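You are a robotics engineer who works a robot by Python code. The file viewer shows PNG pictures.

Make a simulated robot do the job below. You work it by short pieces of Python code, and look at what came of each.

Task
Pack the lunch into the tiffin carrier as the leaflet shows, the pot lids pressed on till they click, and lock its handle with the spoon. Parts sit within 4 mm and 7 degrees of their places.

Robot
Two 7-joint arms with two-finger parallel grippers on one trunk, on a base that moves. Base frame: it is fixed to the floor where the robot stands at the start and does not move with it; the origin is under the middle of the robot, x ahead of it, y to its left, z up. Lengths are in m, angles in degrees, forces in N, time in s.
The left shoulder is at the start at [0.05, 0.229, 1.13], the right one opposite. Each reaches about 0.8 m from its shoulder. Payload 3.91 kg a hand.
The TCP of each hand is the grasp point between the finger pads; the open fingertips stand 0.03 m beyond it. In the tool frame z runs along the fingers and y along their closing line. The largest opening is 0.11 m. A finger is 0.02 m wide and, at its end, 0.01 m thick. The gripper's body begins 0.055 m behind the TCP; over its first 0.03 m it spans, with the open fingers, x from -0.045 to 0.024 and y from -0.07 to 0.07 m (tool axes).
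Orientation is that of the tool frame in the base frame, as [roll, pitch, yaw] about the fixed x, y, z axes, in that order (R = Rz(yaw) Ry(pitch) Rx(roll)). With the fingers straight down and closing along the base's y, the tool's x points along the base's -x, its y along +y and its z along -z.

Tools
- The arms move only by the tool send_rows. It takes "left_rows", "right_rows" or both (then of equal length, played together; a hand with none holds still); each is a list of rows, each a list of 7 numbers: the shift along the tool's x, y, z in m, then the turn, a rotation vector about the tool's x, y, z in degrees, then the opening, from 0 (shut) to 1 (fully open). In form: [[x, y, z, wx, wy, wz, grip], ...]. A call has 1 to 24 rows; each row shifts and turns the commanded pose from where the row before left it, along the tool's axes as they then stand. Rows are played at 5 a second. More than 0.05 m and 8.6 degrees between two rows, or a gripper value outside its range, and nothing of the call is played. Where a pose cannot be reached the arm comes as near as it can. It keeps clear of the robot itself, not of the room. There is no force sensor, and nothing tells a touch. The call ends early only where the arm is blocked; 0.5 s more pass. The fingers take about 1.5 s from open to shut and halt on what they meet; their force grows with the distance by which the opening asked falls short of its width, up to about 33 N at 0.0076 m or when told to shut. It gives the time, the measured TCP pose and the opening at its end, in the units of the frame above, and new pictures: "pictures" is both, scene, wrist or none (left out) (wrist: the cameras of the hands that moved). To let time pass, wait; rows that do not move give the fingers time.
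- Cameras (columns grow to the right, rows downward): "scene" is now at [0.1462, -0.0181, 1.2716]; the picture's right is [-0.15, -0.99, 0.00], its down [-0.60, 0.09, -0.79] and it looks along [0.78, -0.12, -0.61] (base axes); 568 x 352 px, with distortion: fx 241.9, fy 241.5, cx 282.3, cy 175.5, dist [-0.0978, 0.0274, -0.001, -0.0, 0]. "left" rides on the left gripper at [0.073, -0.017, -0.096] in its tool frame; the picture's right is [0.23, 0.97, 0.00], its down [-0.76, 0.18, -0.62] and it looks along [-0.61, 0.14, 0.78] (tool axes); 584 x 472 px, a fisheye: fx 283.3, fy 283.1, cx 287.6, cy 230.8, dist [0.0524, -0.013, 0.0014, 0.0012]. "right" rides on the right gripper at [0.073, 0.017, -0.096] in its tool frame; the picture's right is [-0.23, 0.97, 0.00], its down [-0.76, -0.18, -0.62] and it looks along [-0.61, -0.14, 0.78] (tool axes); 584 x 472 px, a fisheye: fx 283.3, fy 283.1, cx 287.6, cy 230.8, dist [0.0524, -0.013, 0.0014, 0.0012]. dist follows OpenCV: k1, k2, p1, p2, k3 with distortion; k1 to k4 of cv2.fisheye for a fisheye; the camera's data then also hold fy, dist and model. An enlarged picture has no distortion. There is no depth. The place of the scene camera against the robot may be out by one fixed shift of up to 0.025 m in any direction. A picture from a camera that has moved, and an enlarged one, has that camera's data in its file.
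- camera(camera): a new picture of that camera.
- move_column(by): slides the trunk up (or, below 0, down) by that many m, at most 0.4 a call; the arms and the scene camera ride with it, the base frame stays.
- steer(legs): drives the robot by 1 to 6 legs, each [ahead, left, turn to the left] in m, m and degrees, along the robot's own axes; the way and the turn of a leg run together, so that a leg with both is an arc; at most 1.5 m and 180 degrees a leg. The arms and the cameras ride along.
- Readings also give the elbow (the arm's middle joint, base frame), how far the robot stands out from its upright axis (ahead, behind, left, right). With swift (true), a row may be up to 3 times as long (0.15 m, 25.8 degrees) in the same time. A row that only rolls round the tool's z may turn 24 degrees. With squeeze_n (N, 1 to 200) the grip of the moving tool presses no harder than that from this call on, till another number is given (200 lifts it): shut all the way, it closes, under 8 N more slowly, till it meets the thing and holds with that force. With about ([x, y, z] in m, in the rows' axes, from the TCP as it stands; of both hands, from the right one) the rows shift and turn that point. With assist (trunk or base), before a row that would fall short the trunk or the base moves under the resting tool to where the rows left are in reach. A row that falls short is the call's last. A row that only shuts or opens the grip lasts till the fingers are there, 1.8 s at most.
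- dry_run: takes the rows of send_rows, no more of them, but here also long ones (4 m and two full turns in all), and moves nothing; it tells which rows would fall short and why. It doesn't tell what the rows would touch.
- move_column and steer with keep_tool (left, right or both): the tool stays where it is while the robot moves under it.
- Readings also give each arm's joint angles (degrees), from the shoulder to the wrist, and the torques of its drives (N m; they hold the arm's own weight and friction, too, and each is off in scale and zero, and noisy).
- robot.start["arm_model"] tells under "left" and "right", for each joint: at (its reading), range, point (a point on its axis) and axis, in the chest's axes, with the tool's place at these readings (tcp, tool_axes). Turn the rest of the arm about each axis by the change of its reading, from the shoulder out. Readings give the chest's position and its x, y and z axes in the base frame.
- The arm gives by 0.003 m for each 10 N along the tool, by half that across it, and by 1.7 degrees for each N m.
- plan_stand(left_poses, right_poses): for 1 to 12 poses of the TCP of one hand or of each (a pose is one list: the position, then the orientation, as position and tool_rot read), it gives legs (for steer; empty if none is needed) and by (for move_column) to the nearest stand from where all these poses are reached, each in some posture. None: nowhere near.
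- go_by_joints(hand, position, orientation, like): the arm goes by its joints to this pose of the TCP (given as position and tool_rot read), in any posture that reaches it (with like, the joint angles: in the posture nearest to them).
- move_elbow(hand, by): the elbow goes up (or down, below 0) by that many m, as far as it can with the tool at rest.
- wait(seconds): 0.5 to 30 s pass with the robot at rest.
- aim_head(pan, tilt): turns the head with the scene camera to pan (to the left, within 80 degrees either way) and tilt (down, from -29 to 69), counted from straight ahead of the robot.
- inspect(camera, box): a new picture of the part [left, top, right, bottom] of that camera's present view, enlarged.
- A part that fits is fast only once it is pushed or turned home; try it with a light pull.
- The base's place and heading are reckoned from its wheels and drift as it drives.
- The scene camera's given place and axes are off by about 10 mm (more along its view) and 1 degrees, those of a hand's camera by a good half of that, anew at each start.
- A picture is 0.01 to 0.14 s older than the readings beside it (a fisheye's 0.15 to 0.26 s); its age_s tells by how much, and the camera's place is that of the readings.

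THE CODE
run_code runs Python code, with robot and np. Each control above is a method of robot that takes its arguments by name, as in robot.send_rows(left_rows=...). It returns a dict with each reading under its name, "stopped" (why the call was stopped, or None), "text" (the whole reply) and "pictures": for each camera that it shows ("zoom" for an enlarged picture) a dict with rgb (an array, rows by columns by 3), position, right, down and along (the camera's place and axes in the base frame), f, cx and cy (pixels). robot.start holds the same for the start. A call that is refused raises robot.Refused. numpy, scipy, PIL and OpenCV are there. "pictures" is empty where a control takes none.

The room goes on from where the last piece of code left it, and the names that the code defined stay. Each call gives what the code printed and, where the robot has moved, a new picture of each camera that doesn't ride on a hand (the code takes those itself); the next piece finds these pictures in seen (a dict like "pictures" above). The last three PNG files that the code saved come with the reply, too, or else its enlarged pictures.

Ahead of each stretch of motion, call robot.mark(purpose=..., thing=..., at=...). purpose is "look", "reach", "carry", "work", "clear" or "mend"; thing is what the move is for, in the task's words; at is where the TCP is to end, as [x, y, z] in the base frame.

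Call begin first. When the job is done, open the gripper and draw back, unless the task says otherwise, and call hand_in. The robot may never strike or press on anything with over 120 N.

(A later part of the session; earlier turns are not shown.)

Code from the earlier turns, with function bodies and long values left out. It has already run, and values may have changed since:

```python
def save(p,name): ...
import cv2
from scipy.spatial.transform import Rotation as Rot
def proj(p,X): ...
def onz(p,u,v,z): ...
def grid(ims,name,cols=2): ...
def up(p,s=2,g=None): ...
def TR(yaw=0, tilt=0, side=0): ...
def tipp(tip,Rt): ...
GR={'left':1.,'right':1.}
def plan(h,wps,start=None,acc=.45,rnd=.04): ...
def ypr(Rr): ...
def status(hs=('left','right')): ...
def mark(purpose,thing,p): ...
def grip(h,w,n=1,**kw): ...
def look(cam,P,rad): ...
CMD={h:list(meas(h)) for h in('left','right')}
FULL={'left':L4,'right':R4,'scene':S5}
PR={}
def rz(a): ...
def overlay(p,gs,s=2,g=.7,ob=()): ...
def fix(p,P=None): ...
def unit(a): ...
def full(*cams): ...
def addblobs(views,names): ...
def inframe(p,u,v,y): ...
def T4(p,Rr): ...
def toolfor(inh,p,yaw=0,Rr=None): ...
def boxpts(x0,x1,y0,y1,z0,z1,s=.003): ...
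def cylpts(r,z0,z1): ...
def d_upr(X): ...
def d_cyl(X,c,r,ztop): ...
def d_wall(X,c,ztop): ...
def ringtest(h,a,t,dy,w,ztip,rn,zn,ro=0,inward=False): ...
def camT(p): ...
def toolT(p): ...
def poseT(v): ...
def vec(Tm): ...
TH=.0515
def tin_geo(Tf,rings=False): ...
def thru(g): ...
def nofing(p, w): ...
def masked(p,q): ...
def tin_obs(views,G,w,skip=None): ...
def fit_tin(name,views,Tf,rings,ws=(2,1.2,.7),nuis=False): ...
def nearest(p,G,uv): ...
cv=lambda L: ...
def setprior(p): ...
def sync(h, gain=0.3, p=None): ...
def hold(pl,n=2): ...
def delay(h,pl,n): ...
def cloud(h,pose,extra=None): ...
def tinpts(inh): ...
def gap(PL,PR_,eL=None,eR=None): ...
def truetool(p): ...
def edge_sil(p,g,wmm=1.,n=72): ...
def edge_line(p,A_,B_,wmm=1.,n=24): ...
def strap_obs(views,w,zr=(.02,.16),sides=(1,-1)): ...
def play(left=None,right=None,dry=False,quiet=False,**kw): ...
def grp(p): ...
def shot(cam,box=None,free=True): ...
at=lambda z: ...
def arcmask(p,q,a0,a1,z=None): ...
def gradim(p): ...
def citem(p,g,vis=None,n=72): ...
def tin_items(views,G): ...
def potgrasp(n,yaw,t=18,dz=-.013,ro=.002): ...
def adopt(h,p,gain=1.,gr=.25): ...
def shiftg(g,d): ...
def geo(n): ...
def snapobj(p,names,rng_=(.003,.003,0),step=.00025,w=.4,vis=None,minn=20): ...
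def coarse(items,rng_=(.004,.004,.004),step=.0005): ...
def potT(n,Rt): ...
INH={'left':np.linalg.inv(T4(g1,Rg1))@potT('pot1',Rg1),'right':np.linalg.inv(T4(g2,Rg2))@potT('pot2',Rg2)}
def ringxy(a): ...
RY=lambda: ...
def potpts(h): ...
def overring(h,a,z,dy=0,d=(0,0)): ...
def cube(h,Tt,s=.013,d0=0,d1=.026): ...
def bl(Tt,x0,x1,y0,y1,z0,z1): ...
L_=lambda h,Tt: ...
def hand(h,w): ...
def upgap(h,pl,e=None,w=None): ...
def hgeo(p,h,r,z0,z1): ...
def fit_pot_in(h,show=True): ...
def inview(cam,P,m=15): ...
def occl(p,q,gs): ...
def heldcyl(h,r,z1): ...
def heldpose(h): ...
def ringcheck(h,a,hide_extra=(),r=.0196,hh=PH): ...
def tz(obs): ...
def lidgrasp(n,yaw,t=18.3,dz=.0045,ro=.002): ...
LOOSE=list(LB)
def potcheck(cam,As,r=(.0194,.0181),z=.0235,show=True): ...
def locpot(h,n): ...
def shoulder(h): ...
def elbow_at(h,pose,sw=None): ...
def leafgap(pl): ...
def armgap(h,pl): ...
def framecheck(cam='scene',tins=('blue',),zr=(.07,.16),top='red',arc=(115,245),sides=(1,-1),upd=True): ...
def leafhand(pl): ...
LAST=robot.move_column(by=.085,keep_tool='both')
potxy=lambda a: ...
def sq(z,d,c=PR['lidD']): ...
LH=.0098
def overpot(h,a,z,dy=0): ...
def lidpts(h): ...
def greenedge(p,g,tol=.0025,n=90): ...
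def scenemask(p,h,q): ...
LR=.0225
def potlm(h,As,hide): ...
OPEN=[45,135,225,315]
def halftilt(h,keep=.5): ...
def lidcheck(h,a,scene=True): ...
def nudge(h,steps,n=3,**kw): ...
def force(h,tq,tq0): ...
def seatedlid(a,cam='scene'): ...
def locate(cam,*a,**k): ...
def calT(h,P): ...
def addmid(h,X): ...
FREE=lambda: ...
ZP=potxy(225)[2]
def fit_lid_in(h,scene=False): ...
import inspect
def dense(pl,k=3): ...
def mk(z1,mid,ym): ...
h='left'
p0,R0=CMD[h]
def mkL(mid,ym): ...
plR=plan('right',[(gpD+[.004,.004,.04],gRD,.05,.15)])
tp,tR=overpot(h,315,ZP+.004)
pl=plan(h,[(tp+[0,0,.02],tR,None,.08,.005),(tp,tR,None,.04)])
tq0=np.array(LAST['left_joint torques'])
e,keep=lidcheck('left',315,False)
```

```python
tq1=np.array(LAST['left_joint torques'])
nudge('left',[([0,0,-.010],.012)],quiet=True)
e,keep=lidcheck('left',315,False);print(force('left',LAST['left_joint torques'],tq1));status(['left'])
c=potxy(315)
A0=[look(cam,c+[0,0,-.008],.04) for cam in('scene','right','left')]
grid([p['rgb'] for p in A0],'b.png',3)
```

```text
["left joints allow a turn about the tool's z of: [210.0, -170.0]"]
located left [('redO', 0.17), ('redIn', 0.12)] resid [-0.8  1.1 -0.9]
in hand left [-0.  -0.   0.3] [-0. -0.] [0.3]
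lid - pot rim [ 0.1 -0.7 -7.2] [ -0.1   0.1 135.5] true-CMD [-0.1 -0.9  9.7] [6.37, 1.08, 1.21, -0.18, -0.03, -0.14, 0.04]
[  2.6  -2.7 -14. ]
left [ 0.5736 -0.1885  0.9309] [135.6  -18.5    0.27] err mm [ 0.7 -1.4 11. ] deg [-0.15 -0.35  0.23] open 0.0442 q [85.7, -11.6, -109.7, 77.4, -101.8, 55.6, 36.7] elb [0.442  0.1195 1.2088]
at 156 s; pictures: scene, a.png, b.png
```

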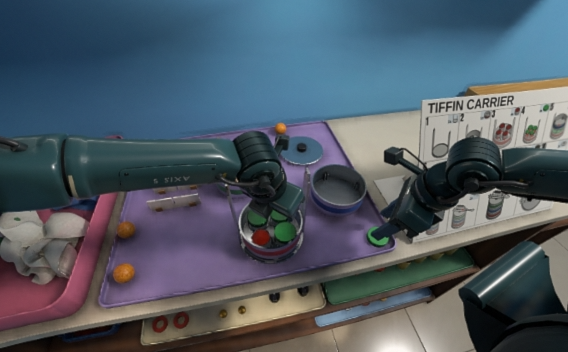

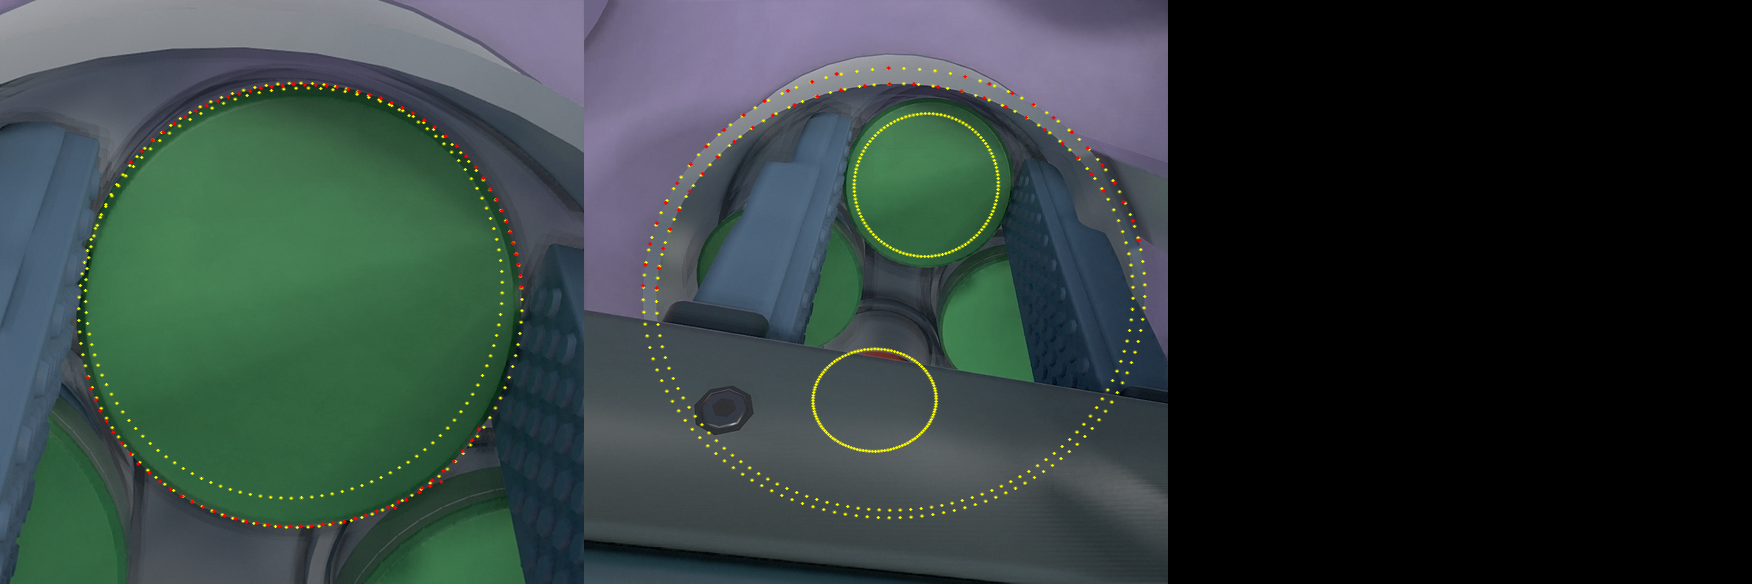

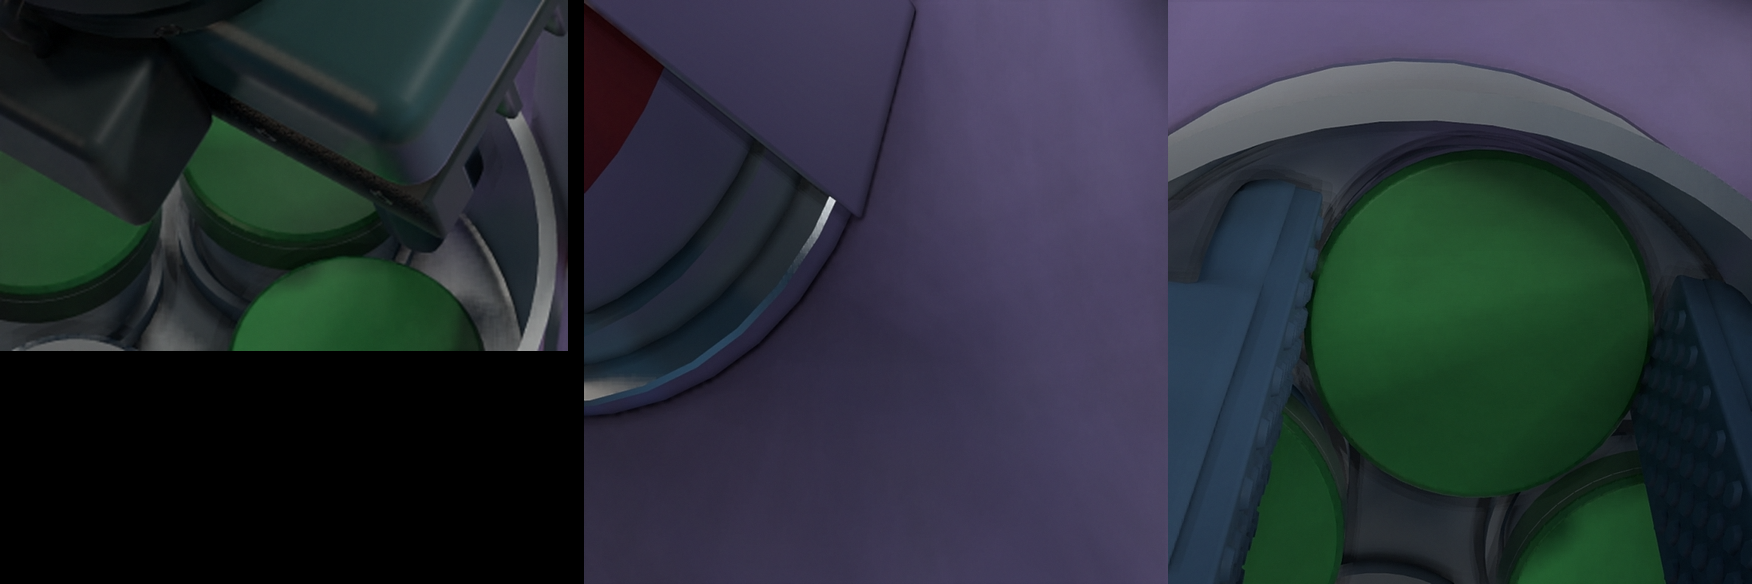

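```python
nudge('left',[([0,0,-.003],.012)],n=1,quiet=True);print(force('left',LAST['left_joint torques'],tq1))
nudge('left',[([0,0,.003+.0097+.0095],.025)],quiet=True)
A1=[look(cam,c+[0,0,-.008],.04) for cam in('scene','left')]
e,keep=lidcheck('left',315,False)
Tl=heldpose('left');zl=Tl[2,3]
p=A1[0]
ims=[A0[0]['rgb'],p['rgb'],overlay(p,[('c',Tl[:2,3],zl+.0072-.0277,zl+.0072-.0277,.0194),('c',Tl[:2,3],zl,zl,.0225)],1),overlay(p,[('c',c[:2],ZP-.0277,ZP-.0277,.0194),('c',c[:2],ZP,ZP,.0194)],1)]
grid(ims,'a.png',2)
```

```text
["left joints allow a turn about the tool's z of: [210.0, -170.0]"]
[  1.5  -2.1 -18.5]
["left joints allow a turn about the tool's z of: [210.0, -170.0]"]
located left [('redO', 0.18), ('redIn', 0.11)] resid [-0.3  0.8 -0.8]
in hand left [0.  0.  1.2] [-0. -0.] [0.26]
lid - pot rim [-0.   0.7  3.7] [ -0.2  -0.2 135.5] true-CMD [-0.1  0.4  0.3] [10.94, -0.02, 4.54, -0.83, -0.16, -0.45, 0.03]
at 159 s; pictures: scene, a.png
```

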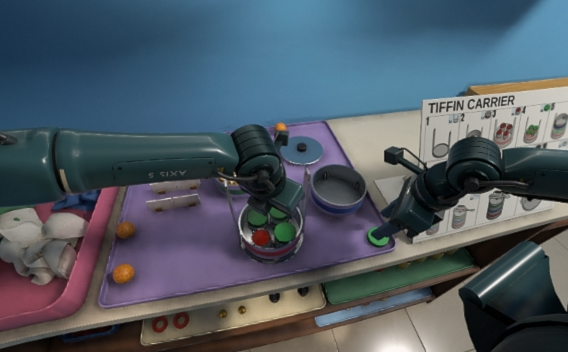

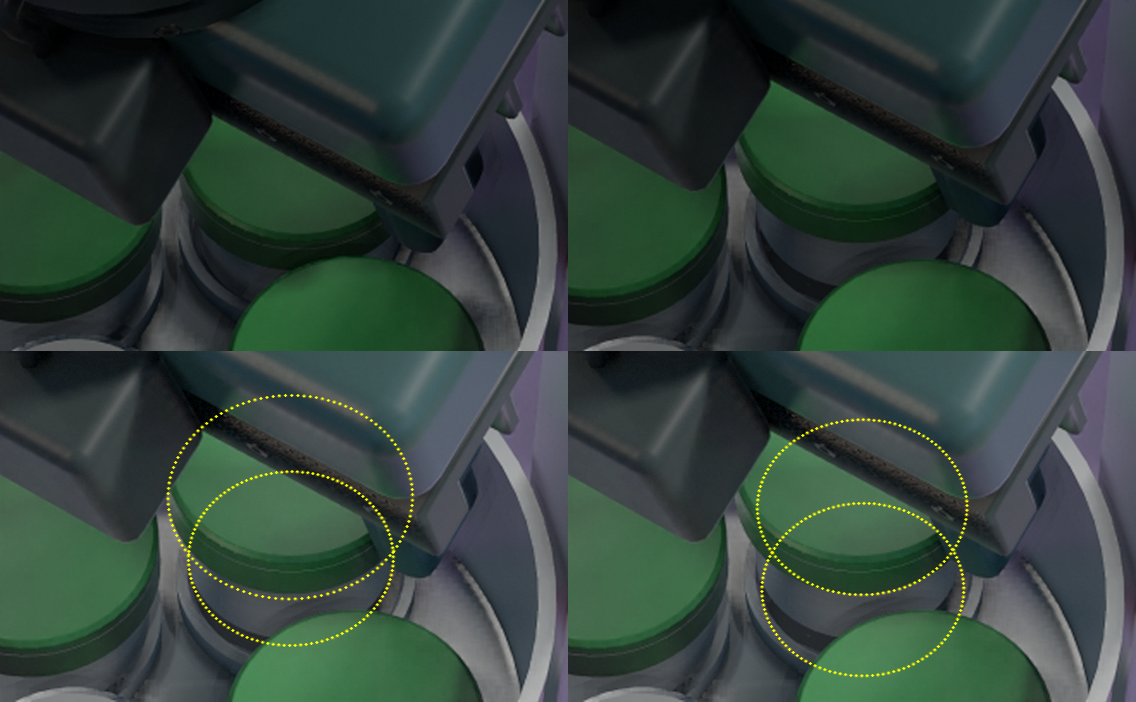

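```python
nudge('left',[([0,-.0005,-.0118],.015)],quiet=True)
e,keep=lidcheck('left',315,False);print(force('left',LAST['left_joint torques'],tq1))
print(shoulder('left'),shoulder('right'))
ps,ob=locate('right',tins=('red','blue'))
print(np.round(1e3*(truetool(FULL['right'])[:3,3]-CMD['right'][0]),1))
p=look('right',np.r_[PR['lidD'],.87],.06);PD=p
grid([FULL['right']['rgb'],overlay(p,[geo('lidD')],1)],'b.png',2)
```

```text
["left joints allow a turn about the tool's z of: [210.0, -170.0]"]
located left [('redO', 0.14), ('redIn', 0.17)] resid [-0.5  0.7 -0.2]
in hand left [ 0.1 -0.  -0.2] [-0. -0.] [0.35]
lid - pot rim [-0.4 -0.9 -7. ] [ -0.1  -0.1 135.6] true-CMD [-0.4 -0.7  1.6] [10.65, 0.36, 4.02, -0.05, -0.08, -0.4, 0.04]
[ 0.9 -1.3 -2.3]
[0.133  0.1277 1.2376] [ 0.2438 -0.3167  1.2377]
located right [('lidD', 0.55)] resid [ 0.3  0.2 -0.7]
[-0.4  0.  -0. ]
at 160 s; pictures: scene, a.png, b.png
```

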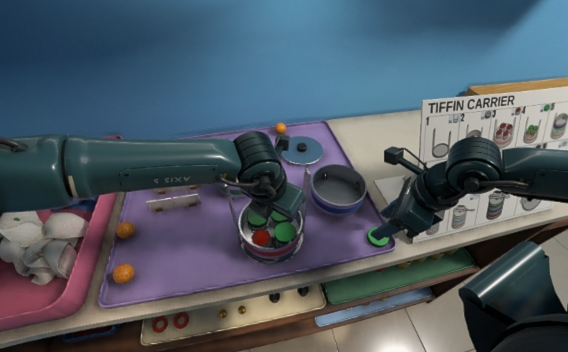

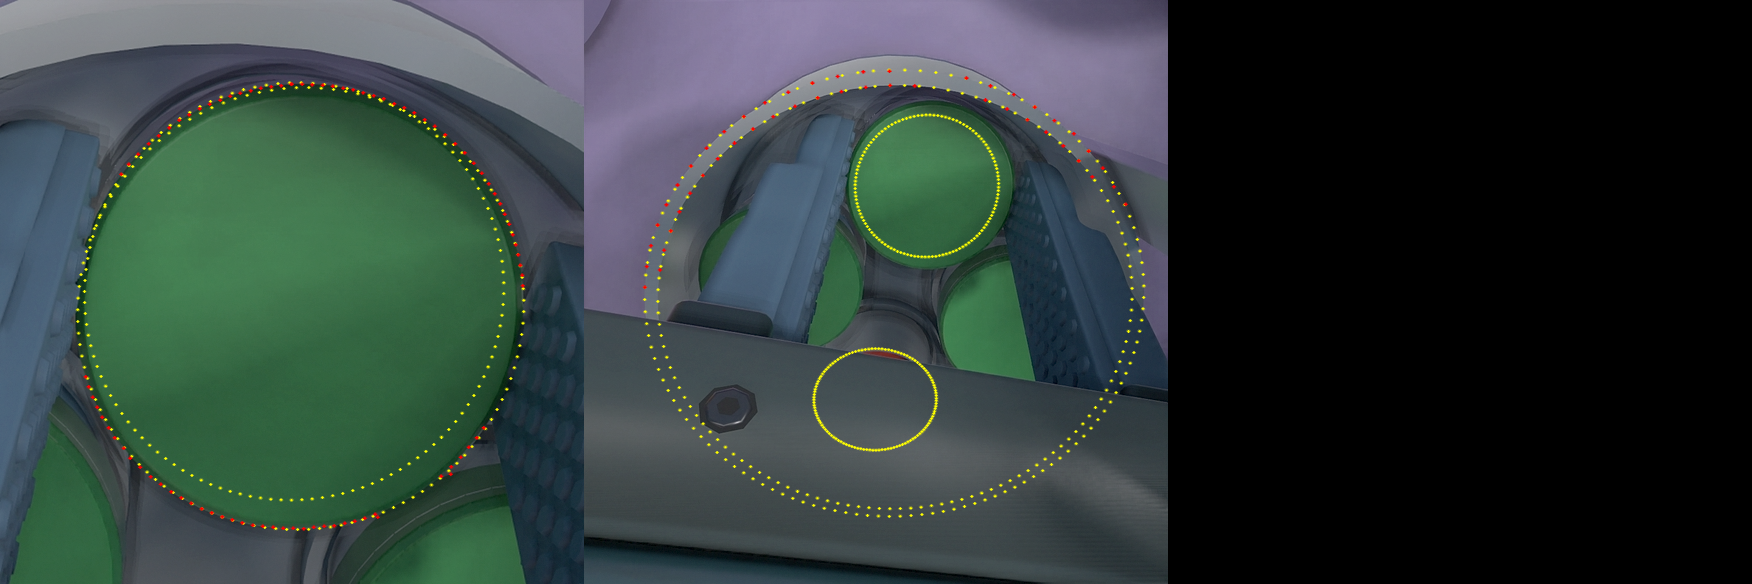

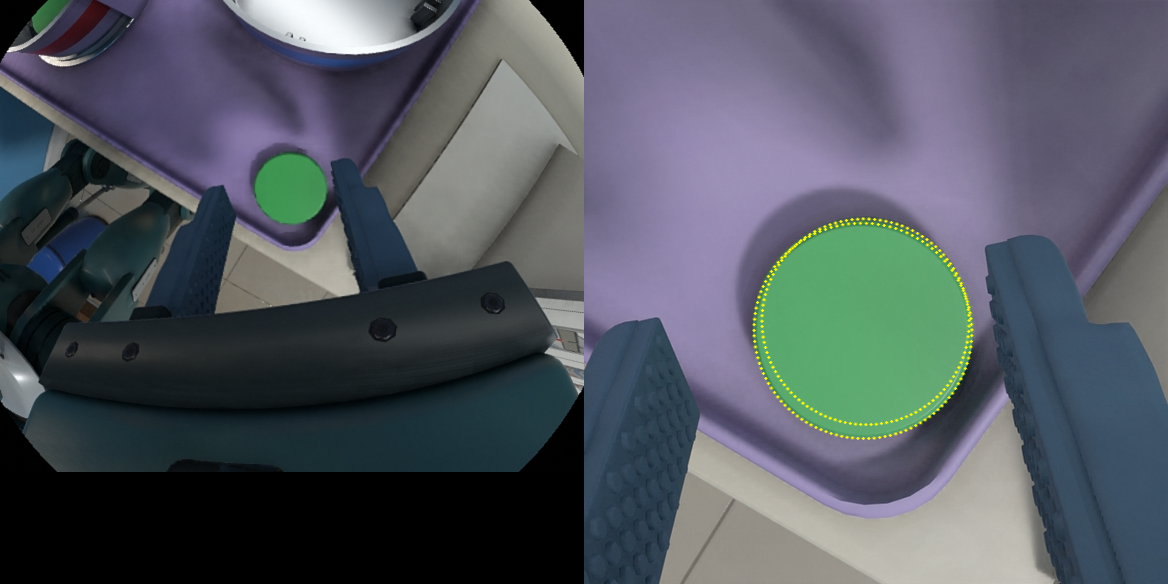

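```python
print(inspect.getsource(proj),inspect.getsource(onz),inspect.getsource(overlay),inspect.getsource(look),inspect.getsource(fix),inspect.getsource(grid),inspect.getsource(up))
def dots(p,X,im=None,col=(255,255,0),k=1):
    im=(p['rgb'] if im is None else im).copy();im=np.ascontiguousarray(im)
    for u in proj(fix(p),np.array(X)): 
        if np.all(np.isfinite(u)) and abs(u).max()<5000: cv2.circle(im,(int(round((u[0]+.5)*k-.5)),int(round((u[1]+.5)*k-.5))),1,col,-1)
    return im
def gam(im,g=.6): return (255*(im/255.)**g).astype(np.uint8)
gpD,gRD=lidgrasp('lidD',-135,18.3,dz=.0052,ro=.0035)
b,f=hand('right',.049);X=f@gRD.T+gpD;Xl=X[X[:,2]<.8765]
print(Xl.min(0)-np.r_[PR['lidD'],PR['zt'][0]],Xl.max(0)-np.r_[PR['lidD'],PR['zt'][0]])
p=look('right',np.r_[PR['lidD']+[-.005,-.01],.87],.04)
c=PR['lidD'];s=np.linspace(-.03,.04,30)
im=dots(p,Xl[::3],cv2.resize(gam(p['rgb']),None,fx=2,fy=2,interpolation=cv2.INTER_CUBIC),k=2)
im=dots(p,[[c[0]+x,c[1]-.030,.876] for x in s]+[[c[0]-.033,c[1]+x,.876] for x in s],im,(255,0,0),k=2)
save(im,'a.png') if 'save' in globals() else None
```

```text
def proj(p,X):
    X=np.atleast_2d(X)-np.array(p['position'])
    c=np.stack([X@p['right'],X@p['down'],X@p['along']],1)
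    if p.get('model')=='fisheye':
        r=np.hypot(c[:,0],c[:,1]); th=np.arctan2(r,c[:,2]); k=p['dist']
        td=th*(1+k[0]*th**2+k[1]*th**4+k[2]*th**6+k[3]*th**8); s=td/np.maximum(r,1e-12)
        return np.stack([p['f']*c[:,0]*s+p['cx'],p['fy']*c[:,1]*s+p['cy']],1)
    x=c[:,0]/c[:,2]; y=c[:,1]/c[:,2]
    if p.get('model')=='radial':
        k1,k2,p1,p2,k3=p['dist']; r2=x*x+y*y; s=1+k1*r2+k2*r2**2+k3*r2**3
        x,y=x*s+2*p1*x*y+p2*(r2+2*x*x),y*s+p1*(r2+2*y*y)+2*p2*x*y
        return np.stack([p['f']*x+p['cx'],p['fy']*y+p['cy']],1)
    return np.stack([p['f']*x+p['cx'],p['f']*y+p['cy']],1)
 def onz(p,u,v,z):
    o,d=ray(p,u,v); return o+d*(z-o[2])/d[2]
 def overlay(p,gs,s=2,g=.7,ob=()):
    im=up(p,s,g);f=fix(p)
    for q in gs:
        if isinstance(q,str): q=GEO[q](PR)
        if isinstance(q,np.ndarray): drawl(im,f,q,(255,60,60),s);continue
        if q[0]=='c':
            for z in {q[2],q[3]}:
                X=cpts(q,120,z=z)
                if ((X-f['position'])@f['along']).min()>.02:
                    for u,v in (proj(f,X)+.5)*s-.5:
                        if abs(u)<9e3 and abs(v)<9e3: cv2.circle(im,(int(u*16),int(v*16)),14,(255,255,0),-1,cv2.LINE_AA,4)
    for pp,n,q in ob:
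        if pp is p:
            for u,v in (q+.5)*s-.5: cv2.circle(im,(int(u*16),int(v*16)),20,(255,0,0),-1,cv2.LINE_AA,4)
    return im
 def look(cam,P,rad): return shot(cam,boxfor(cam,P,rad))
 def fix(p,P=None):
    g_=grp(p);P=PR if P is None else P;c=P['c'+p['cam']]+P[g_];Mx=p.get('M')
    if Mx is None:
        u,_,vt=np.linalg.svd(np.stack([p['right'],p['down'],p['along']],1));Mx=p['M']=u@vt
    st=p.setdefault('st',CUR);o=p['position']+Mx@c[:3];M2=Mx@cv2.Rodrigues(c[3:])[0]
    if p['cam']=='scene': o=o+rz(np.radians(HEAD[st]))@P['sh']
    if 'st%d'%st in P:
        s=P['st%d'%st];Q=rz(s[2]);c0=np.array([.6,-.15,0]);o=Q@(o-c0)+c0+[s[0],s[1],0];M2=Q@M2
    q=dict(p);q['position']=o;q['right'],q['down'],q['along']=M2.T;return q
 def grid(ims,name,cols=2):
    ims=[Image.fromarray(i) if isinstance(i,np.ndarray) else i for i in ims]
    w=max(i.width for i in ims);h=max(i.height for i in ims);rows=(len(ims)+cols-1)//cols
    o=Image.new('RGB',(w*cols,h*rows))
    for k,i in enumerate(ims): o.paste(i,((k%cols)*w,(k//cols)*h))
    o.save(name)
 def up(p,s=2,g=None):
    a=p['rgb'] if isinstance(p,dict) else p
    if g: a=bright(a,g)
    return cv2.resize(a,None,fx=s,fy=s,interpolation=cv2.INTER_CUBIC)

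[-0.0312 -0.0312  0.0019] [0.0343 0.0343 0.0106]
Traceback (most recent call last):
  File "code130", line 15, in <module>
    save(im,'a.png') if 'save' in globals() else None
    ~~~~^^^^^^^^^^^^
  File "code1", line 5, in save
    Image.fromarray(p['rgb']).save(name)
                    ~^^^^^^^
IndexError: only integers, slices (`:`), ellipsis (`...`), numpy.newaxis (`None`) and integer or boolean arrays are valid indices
at 160 s; pictures: 757_zoom.png
```

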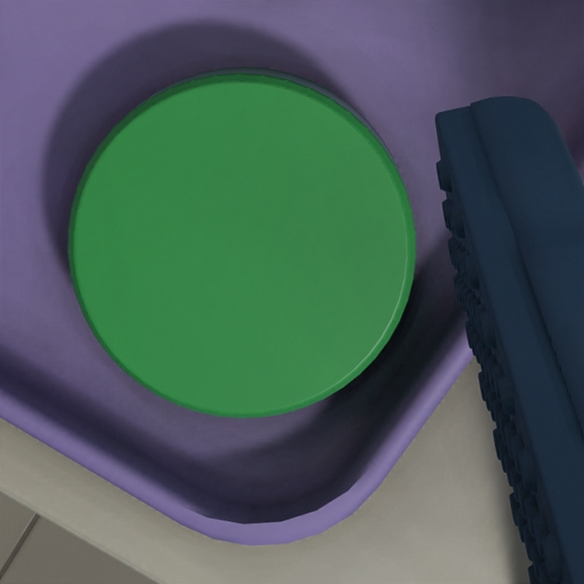

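```python
grid([im],'a.png',1)
```

```text
at 160 s; pictures: a.png
```

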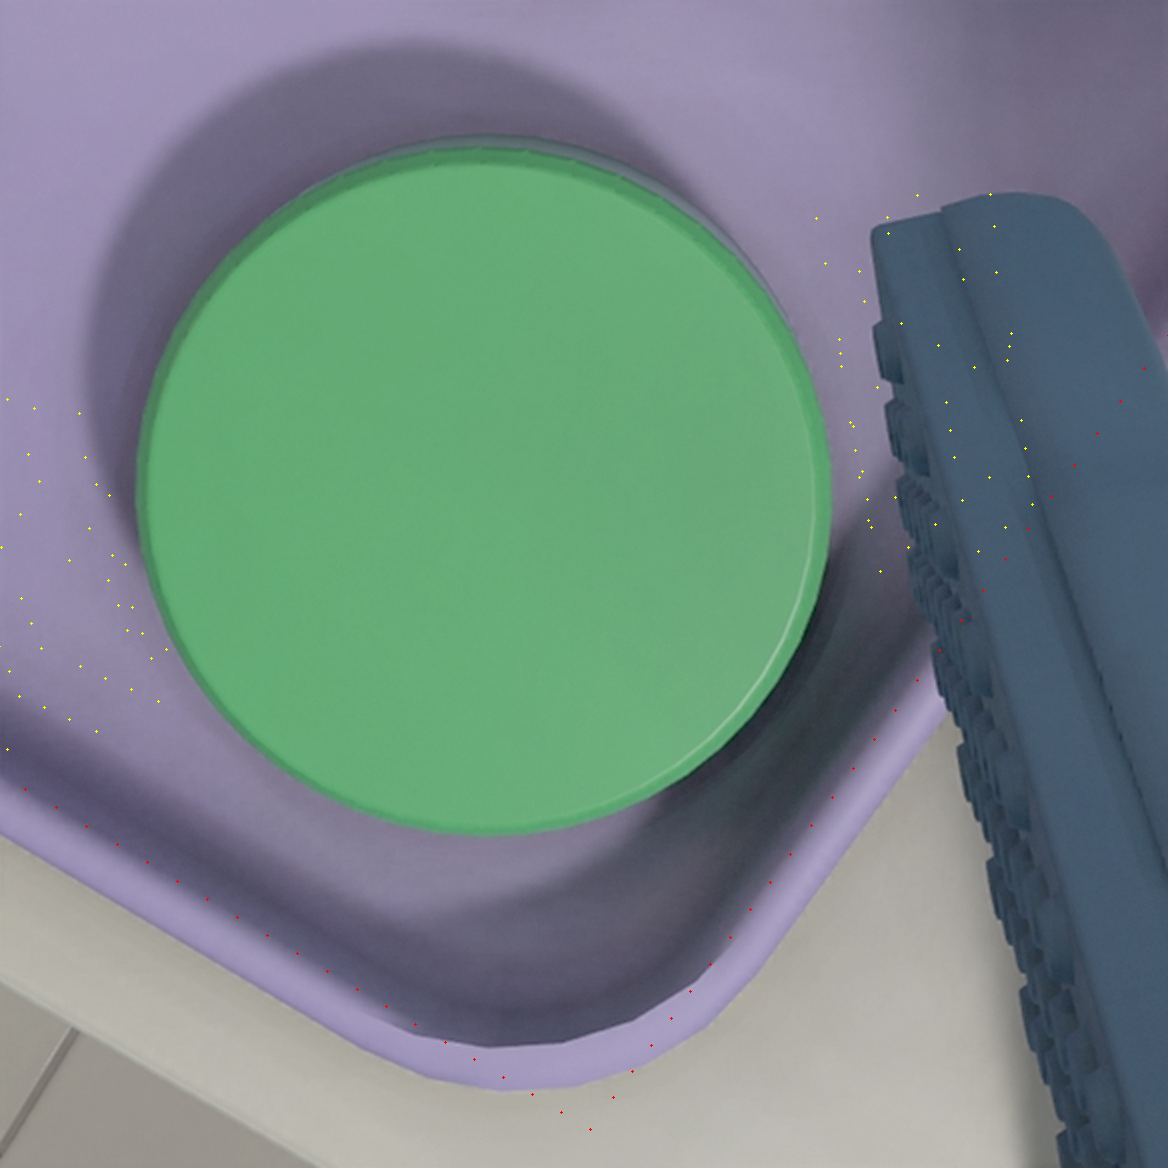

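```python
h='left';p0,R0=CMD[h]
# divider-1 grip study: hand over the blue tin on the stack
for tl in(0,-8,-12,-16):
    for off in(0,.015,.025):
        Rt=TR(90,tl);pp=tipp([.553,-.1676+off,.938],Rt);b,f=hand('left',.012)
        print(tl,off,min(int(1e3*d_upr(np.vstack([b,f])@Rt.T+pp+[0,0,dz])) for dz in np.arange(0,.1,.005)),end=' | ')
    print()
hv=np.array([.669,.05,.985])
g0=GR[h];GR[h]=.0485/.11
plL=plan(h,[(p0+[0,0,.04],R0,.0485,.10,.005),(np.r_[p0[:2],1.045],R0,.0485,.18,.02),(np.array([.635,-.15,1.06]),TR(125,-16),.04,.22,.04),(np.array([.665,-.02,1.05]),TR(98,-12),.03,.22,.04),(hv,TR(90,-10),.025,.2)])
GR[h]=g0
print(upgap(h,dense(plL,2)),armgap(h,plL))
adopt('right',FULL['right'],.7,.25)
gpD,gRD=lidgrasp('lidD',-130,18.3,dz=.0052,ro=.0035)
plR=plan('right',[(gpD+[0,0,.010],gRD,.0495,.06)])
play(left=plL,right=plR,dry=True)
```

```text
0 0 19 | 0 0.015 5 | 0 0.025 0 | 
-8 0 4 | -8 0.015 -1 | -8 0.025 -1 | 
-12 0 -1 | -12 0.015 -1 | -12 0.025 -1 | 
-16 0 -1 | -16 0.015 -1 | -16 0.025 -1 | 
[4, 4, 4, 4, 6, 7, 7, 9, 11, 25, 43, 54, 57, 48, 46, 50, 59, 68, 79, 90, 99, 106, 116, 125, 135, 139, 143] [85, 102, 122, 154, 180, 188, 197, 204, 215, 230, 238, 239, 242, 244]
adopt right [-0.4  0.  -0. ] [-0.1   0.09 -0.29]
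every row is in reach
at 160 s; pictures: scene
```

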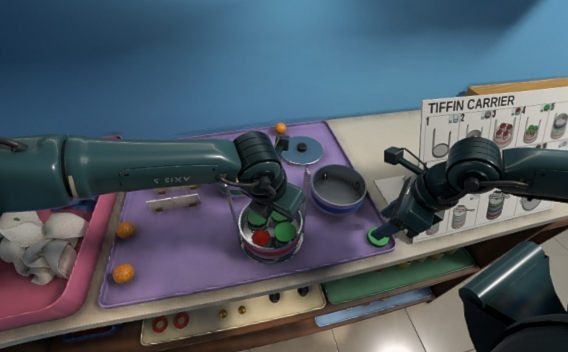

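```python
g0=GR[h];GR[h]=.0485/.11
plL=plan(h,[(p0+[0,0,.04],R0,.0485,.10,.005),(np.r_[p0[:2],1.045],R0,.0485,.18,.02),(np.array([.635,-.15,1.06]),TR(125,-14),.04,.22,.04),(np.array([.665,-.02,1.05]),TR(98,-4),.03,.22,.04),(hv,TR(90,0),.025,.2)])
GR[h]=g0
print(upgap(h,dense(plL,2)))
mark('clear','pot lid',hv)
grip(h,.0485,quiet=True);OPEN.remove(315)
n=len(plL)-len(plR)
mark('reach','pot lid',gpD)
play(left=hold(plL,3),right=delay('right',plR,n))
ps,ob=locate('right',tins=('red','blue'))
print(np.round(1e3*(truetool(FULL['right'])[:3,3]-CMD['right'][0]),1))
p=look('right',np.r_[PR['lidD'],.87],.05)
locate('scene')
grid([overlay(p,[geo('lidD')],1),seatedlid(45),seatedlid(225),seatedlid(315)],'a.png',2)
```

```text
[4, 4, 4, 4, 6, 7, 7, 10, 12, 27, 46, 57, 56, 48, 46, 50, 60, 68, 79, 85, 92, 98, 107, 116, 126, 130, 132]
["left joints allow a turn about the tool's z of: [210.0, -170.0]"]
["left joints allow a turn about the tool's z of: [120.0, -220.0]", "right joints allow a turn about the tool's z of: [180.0, -170.0]"]
left [0.6679 0.0478 0.9869] [90.3 -0.1  0.1] err mm [-1.1 -2.2  1.9] deg [-0.1 -0.1  0.3] open 0.0247 q [88.9, 7.4, -101.0, 61.5, -85.6, 79.6, -49.9] elb [0.4306 0.2212 1.2277]
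right [ 0.4881 -0.3968  0.9114] [-130.   -18.1    0. ] err mm [-0.6 -0.1  1.9] deg [-0.15  0.13 -0.  ] open 0.0504 q [88.9, 104.8, -124.2, 132.6, -114.3, 46.6, -3.1] elb [ 0.2561 -0.6247  1.2264]
located right [('lidD', 0.36)] resid [-0.3 -0.2 -0.8]
[-0.7 -0.4 -0.1]
located scene [('redO', 0.28), ('redIn', 0.32), ('green', 0.09), ('greenI', 0.1), ('blue', 0.14), ('blueI', 0.16), ('lidD', 0.64), ('ball1', 0.14), ('ball2', 0.28), ('ball3', 0.11), ('ball4', 0.2)] resid [-1.   2.   0.2]
45 lid - pot rim [-1.2 -1.3 -5.6] 90
225 lid - pot rim [-0.6 -0.4 -6. ] 77
315 lid - pot rim [-1.5 -1.3 -6.1] 89
at 165 s; pictures: scene, a.png
```

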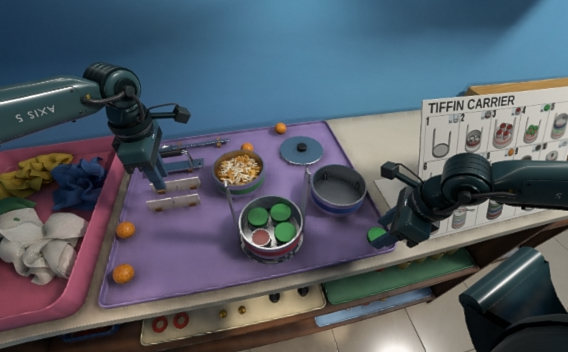

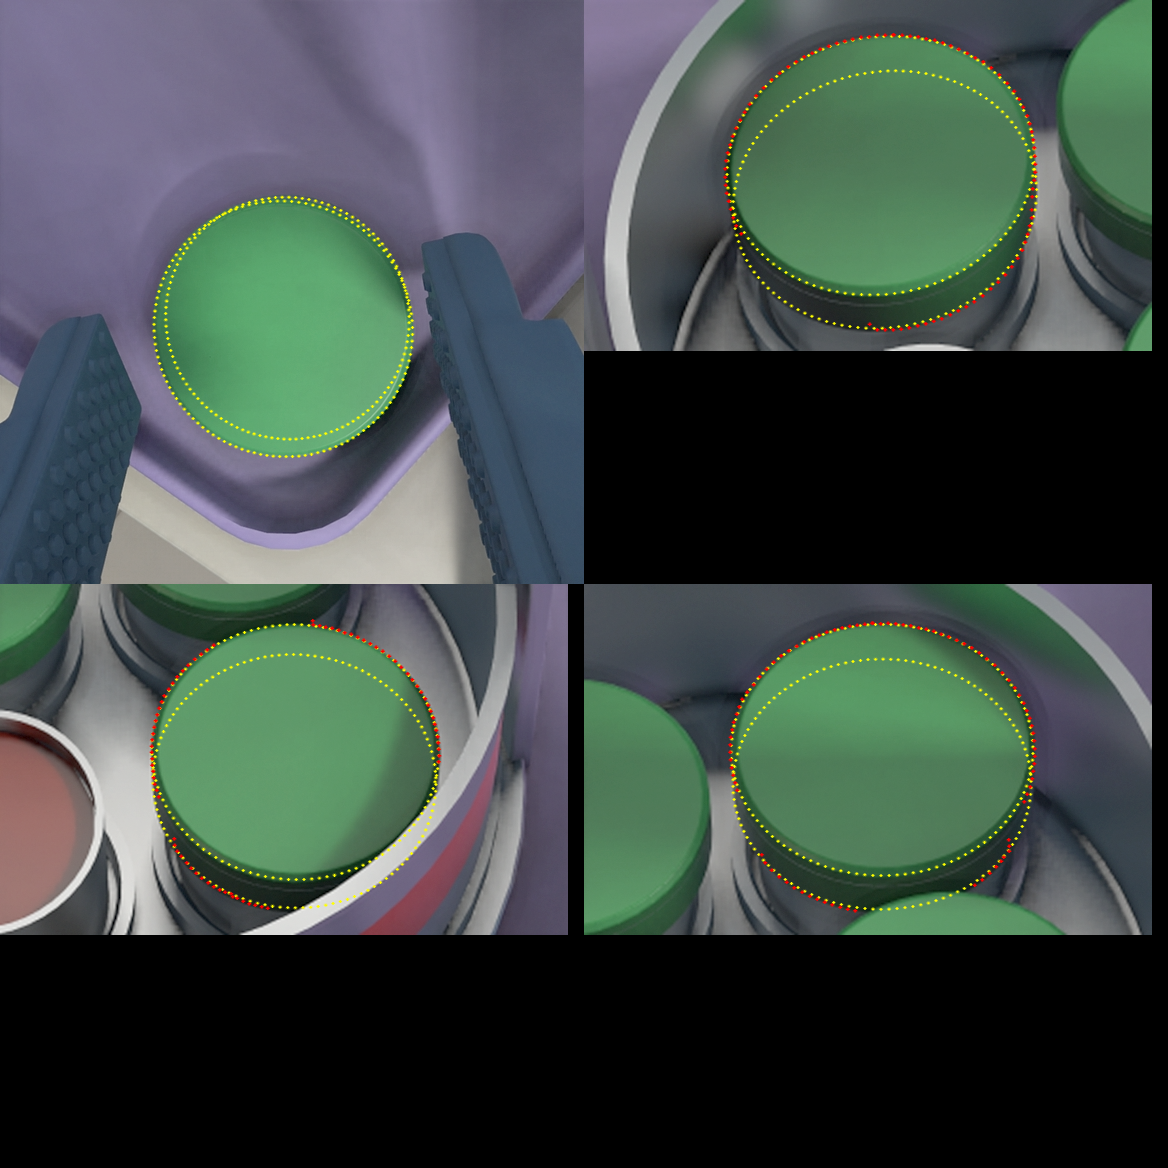

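```python
h='right'
INH[h]=np.linalg.inv(truetool(FULL[h]))@T4(np.r_[PR['lidD'],PR['zt'][0]],rz(np.radians(-130)))
ims=fit_lid_in(h);Tl=heldpose(h);Tt=truetool(FULL[h])
want=tipp(Tl[:3,3]+[0,0,.0052]+.0035*unit(-130+180),gRD);d=want-Tt[:3,3];print(np.round(1e3*d,1),np.round(1e3*(Tl[:3,3]-np.r_[PR['lidD'],PR['zt'][0]]),1))
tq0=np.array(LAST['right_joint torques'])
nudge(h,[([d[0],d[1],-.002],.02),(d,.02)],n=2)
print(force(h,LAST['right_joint torques'],tq0))
locate(h,tins=())
INH[h]=np.linalg.inv(truetool(FULL[h]))@T4(Tl[:3,3],rz(np.radians(-130)))
ims=fit_lid_in(h);Tl=heldpose(h);Tt=truetool(FULL[h]);print('tip-lid',np.round(1e3*(Tt[:3,3]+.03*Tt[:3,2]-Tl[:3,3]),1))
grid(ims+[look(h,np.r_[PR['lidD'],.87],.05)['rgb']],'a.png',2)
```

```text
in hand right [ 0.1 -0.   0.1] [-0. -0.] [0.34]
[ 0.6  0.3 -9.7] [-0.1 -0.1  0.1]
["right joints allow a turn about the tool's z of: [180.0, -170.0]"]
right [ 0.4866 -0.3978  0.9007] [-130.   -18.1    0. ] err mm [-2.7 -1.4  0.9] deg [-0.15  0.13 -0.  ] open 0.0504 q [86.6, 102.8, -125.0, 131.2, -116.5, 43.6, -1.2] elb [ 0.2647 -0.6262  1.2315]
[ 0.7  0.1 -0.4]
located right [('lidD', 0.42)] resid [-0.3 -0.1 -0.5]
in hand right [-0.  -0.1 -0.3] [ 0. -0.] [0.34]
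tip-lid [1.1 2.4 5.2]
at 166 s; pictures: scene, a.png
```

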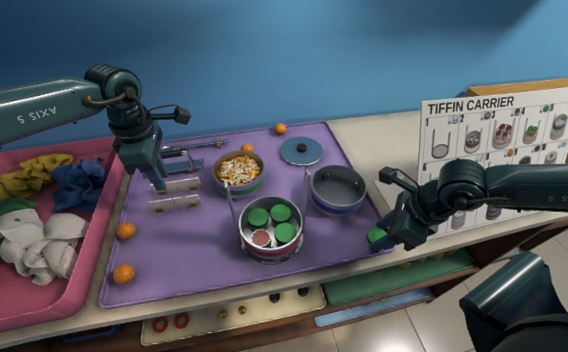

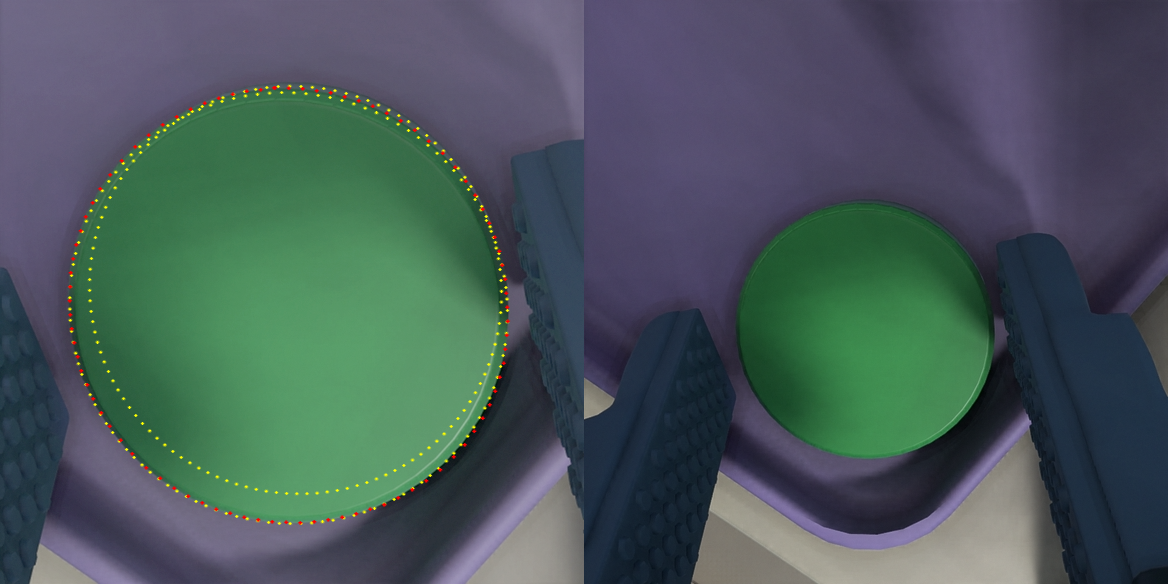

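```python
p1=CMD[h][0]+[.0008,.0001,-.0002]
play(right=[(p1,CMD[h][1],GR[h]),(p1,CMD[h][1],0.),(p1,CMD[h][1],0.)])
LOOSE.remove('lidD')
full(h)
INH[h]=INH[h]@T4([0,0,0],np.eye(3))
ims=fit_lid_in(h);print(np.round(1e3*INH[h][:3,3],1));Tl=heldpose(h);Tt=truetool(FULL[h]);print('tip-lid',np.round(1e3*(Tt[:3,3]+.03*Tt[:3,2]-Tl[:3,3]),1))
KEEP=INH[h].copy()
p0,R0=CMD[h]
tp,tR=overpot(h,135,ZP+.06,0);print(tp,ypr(tR))
def mkR(mid,ym):
    return plan(h,[(p0+[.004,.004,.03],R0,None,.10,.01),(np.r_[p0[:2]+[-.005,.05],1.0],TR(-115,-18.3),None,.22,.04),(np.array(mid),TR(ym,-18.3),None,.22,.04),(np.r_[tp[:2],1.045],tR,None,.2,.015),(tp,tR,None,.10)])
for mid,ym in(((.48,-.21,1.045),-70),((.47,-.21,1.045),-60)):
    pl=mkR(mid,ym);print(len(pl),upgap(h,dense(pl,2),lidpts(h)));print(gap([(CMD['left'][0],CMD['left'][1],GR['left'])],pl),leafhand(pl),armgap(h,pl))
tq,_=overpot(h,135,ZP-.018)
print(upgap(h,plan(h,[(tq,tR,None,.05)],start=(tp,tR)),lidpts(h)))
play(right=pl+[(tq,tR,0)],dry=True)
grid(ims,'a.png',1)
```

```text
["right joints allow a turn about the tool's z of: [180.0, -170.0]"]
right [ 0.4894 -0.3974  0.9012] [-129.96  -18.2    -0.18] err mm [-0.6 -1.1  1.6] deg [-0.2  -0.08  0.04] open 0.0444 q [86.6, 102.4, -124.9, 131.1, -116.7, 43.5, -0.8] elb [ 0.2689 -0.6268  1.2315]
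in hand right [ 1.7 -1.1 -0.5] [ 0. -0.] [0.45]
[-5.8 -0.4 34.1]
tip-lid [3.  3.  5.7]
[ 0.5319 -0.1452  0.9984] [-44.78 -18.15   0.11]
17 [116, 114, 113, 106, 99, 93, 91, 88, 79, 70, 59, 47, 37, 28, 21, 20, 19, 19, 23, 29, 38, 39, 39, 37, 26, 18, 10, 8, 6, 6, 6, 6, 6]
[337, 329, 313, 294, 277, 258, 244, 233, 225, 205, 185, 163, 141, 120, 116, 116, 116] [28, 37, 58, 86, 110, 134, 157, 177, 198, 219, 231, 241, 255, 267, 267, 262, 259] [227, 227, 225, 223, 217, 206, 197, 189, 185, 182, 179, 176, 179, 181, 169, 151, 139]
17 [116, 114, 113, 106, 100, 93, 91, 90, 82, 75, 67, 57, 48, 41, 34, 29, 28, 27, 26, 27, 31, 35, 40, 39, 39, 24, 12, 9, 6, 6, 6, 6, 6]
[337, 330, 313, 295, 280, 266, 254, 245, 240, 229, 215, 192, 156, 123, 116, 116, 116] [28, 37, 57, 85, 107, 127, 148, 164, 181, 199, 217, 233, 249, 266, 267, 262, 259] [227, 227, 225, 223, 219, 210, 202, 194, 189, 185, 183, 178, 177, 180, 169, 151, 139]
[3, 3, 1, 1, 1, 1, 1, 1]
every row is in reach
at 167 s; pictures: scene, a.png
```

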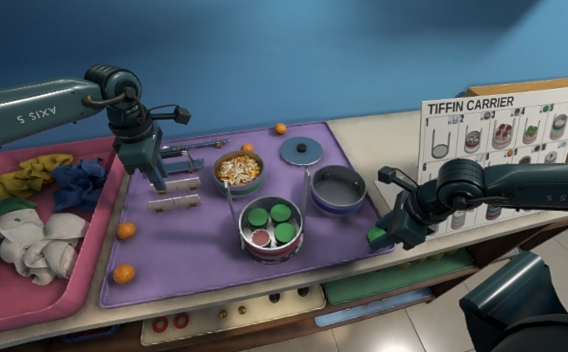

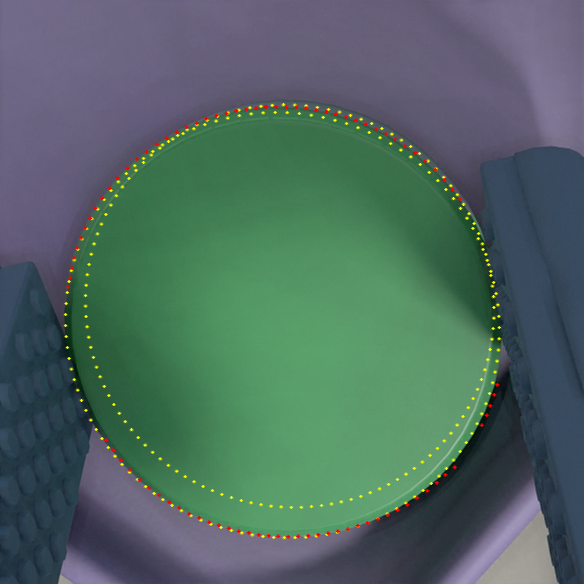

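```python
def lidroom(h,a,dy,dt,w):
    Rl=rz(np.radians(a-180+RY()+dy))@Rot.from_euler('y',dt,degrees=True).as_matrix()
    p,Rt=toolfor(INH[h],np.r_[potxy(a)[:2],ZP-.007],Rr=Rl);b,f=hand(h,w);out=[]
    for dz in np.arange(-.002,.08,.004):
        B_=b@Rt.T+p+[0,0,dz];F_=f@Rt.T+p+[0,0,dz]
        out.append([d_upr(B_),d_upr(F_),d_wall(F_,PR['redT'],PR['redT'][2]+TH),min(d_cyl(F_,potxy((a+s)%360),LR,ZP+.0028) for s in(90,-90))])
    return np.round(1e3*np.min(out,0),1),ypr(Rt)
for dt in(0,1):
    for dy in(0,-1,-2,-3): print(dt,dy,lidroom(h,135,dy,dt,.0444),lidroom(h,135,dy,dt,.0485)[0])
```

```text
0 0 (array([1.6, 6.8, 1.3, 3.5]), array([-44.78, -18.15,   0.11])) [1.6 5.3 0.1 3.5]
0 -1 (array([2.5, 7. , 1.7, 2.9]), array([-45.78, -18.15,   0.11])) [2.5 5.6 0.5 2.9]
0 -2 (array([3.5, 7.3, 1.5, 2.4]), array([-46.78, -18.15,   0.11])) [3.5 5.9 0.4 2.3]
0 -3 (array([4.4, 7.5, 1.2, 1.9]), array([-47.78, -18.15,   0.11])) [4.4 6.1 0.  1.7]
1 0 (array([3.2, 6.9, 1.5, 3.2]), array([-44.78, -19.15,   0.11])) [3.2 5.4 0.3 3.2]
1 -1 (array([4.1, 7.1, 1.8, 2.7]), array([-45.78, -19.15,   0.11])) [4.1 5.7 0.6 2.6]
1 -2 (array([5.1, 7.4, 1.7, 2.1]), array([-46.78, -19.15,   0.11])) [5.1 6.  0.5 2. ]
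1 -3 (array([6. , 7.6, 1.3, 1.6]), array([-47.78, -19.15,   0.11])) [6.  6.3 0.2 1.5]
at 167 s; pictures: none, as the robot has not moved
```

```python
Rl=rz(np.radians(135-180+RY()-1))@Rot.from_euler('y',.7,degrees=True).as_matrix()
def over135(z): return toolfor(INH['right'],np.r_[potxy(135)[:2],z],Rr=Rl)
tp,tR=over135(ZP+.062)
pl=mkR((.47,-.21,1.045),-60);print(upgap(h,pl,lidpts(h)))
mark('carry','pot lid',over135(ZP-.007)[0])
play(right=hold(pl,3))
e,keep=lidcheck('right',135,False)
```

```text
[116, 113, 100, 92, 83, 68, 49, 35, 28, 26, 30, 41, 39, 13, 7, 7, 7]
["right joints allow a turn about the tool's z of: [250.0, -110.0]"]
right [ 0.5305 -0.1471  1.0011] [-45.77 -18.8    0.36] err mm [-1.6 -1.5  0.8] deg [-0.22  0.16  0.01] open 0.0443 q [92.2, 48.6, -103.4, 115.4, -77.4, 68.3, -57.8] elb [ 0.51   -0.4757  1.2408]
located right [('redO', 0.16), ('redIn', 0.17)] resid [ 1.2  2.  -0.8]
in hand right [ 0.1 -0.1  0.4] [ 0.  -0.1] [0.39]
lid - pot rim [ 0.5  0.9 61.2] [ -0.2   0.7 -45.6] true-CMD [ 0.7  1.1 -1.3] [12.26, -0.25, 5.6, 0.39, 0.3, -0.07, 0.08]
at 171 s; pictures: scene, a.png
```

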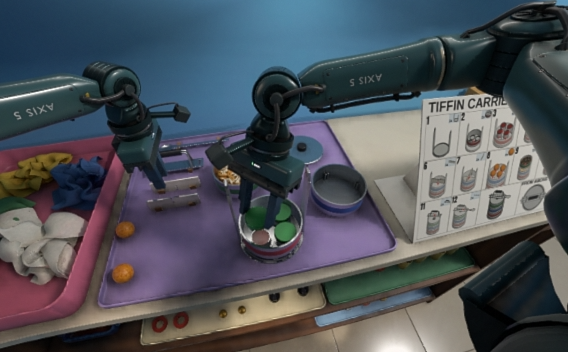

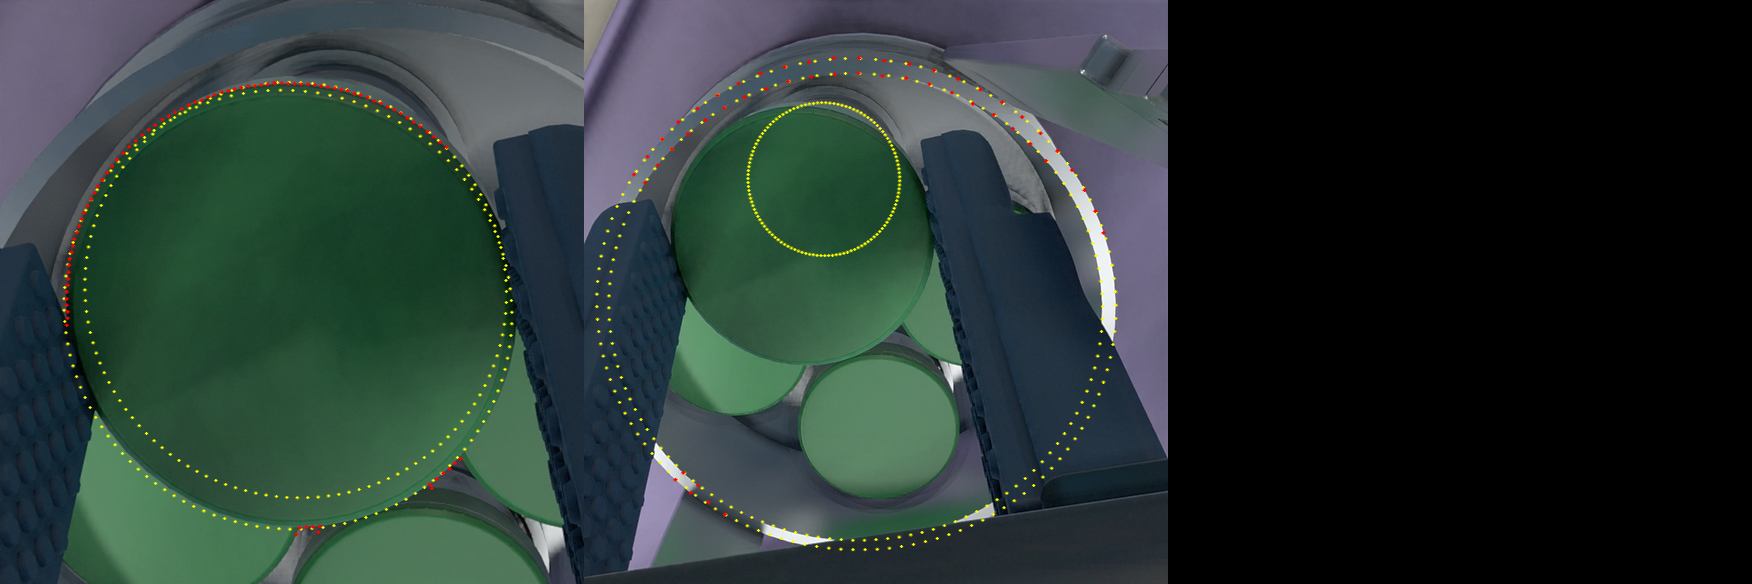

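```python
adopt(h,FULL[h],.7,.3)
tp,tR=over135(ZP+.0045)
pl=plan(h,[(tp+[0,0,.02],tR,None,.08,.005),(tp,tR,None,.04)])
print(upgap(h,pl,lidpts(h)))
play(right=hold(pl,3),quiet=True)
e,keep=lidcheck(h,135,False);status([h])
locate('scene',tins=('blue',))
Tl=heldpose(h);c=potxy(135)
p=look('scene',c,.04)
grid([overlay(p,[('c',Tl[:2,3],Tl[2,3],Tl[2,3]+LH,LR),('c',c[:2],ZP,ZP,.0194)],2)],'b.png',1)
```

```text
adopt right [ 0.7  1.1 -1.3] [-0.1   0.21  0.05]
[5, 5, 3, 3, 3, 3]
["right joints allow a turn about the tool's z of: [230.0, -110.0]"]
located right [('redO', 0.19), ('redIn', 0.17)] resid [ 0.4  1.3 -0.4]
in hand right [ 0.1  0.  -0.5] [ 0. -0.] [0.32]
lid - pot rim [-0.5  0.2  4.4] [ -0.2   0.7 -45.7] true-CMD [-0.4  0.3  0.3] [12.31, 0.62, 5.75, 1.33, 0.25, -0.12, 0.03]
right [ 0.5309 -0.1477  0.9448] [-45.77 -18.8    0.36] err mm [-1.3 -2.2  2.4] deg [-0.25  0.1   0.01] open 0.0443 q [85.6, 47.0, -106.2, 112.6, -83.6, 63.0, -59.0] elb [ 0.5144 -0.4703  1.2115]
located scene [('blue', 0.02), ('blueI', 0.04), ('ball1', 0.16), ('ball2', 0.3), ('ball4', 0.14)] resid [-1.5 -0.4  0. ]
at 173 s; pictures: scene, a.png, b.png
```

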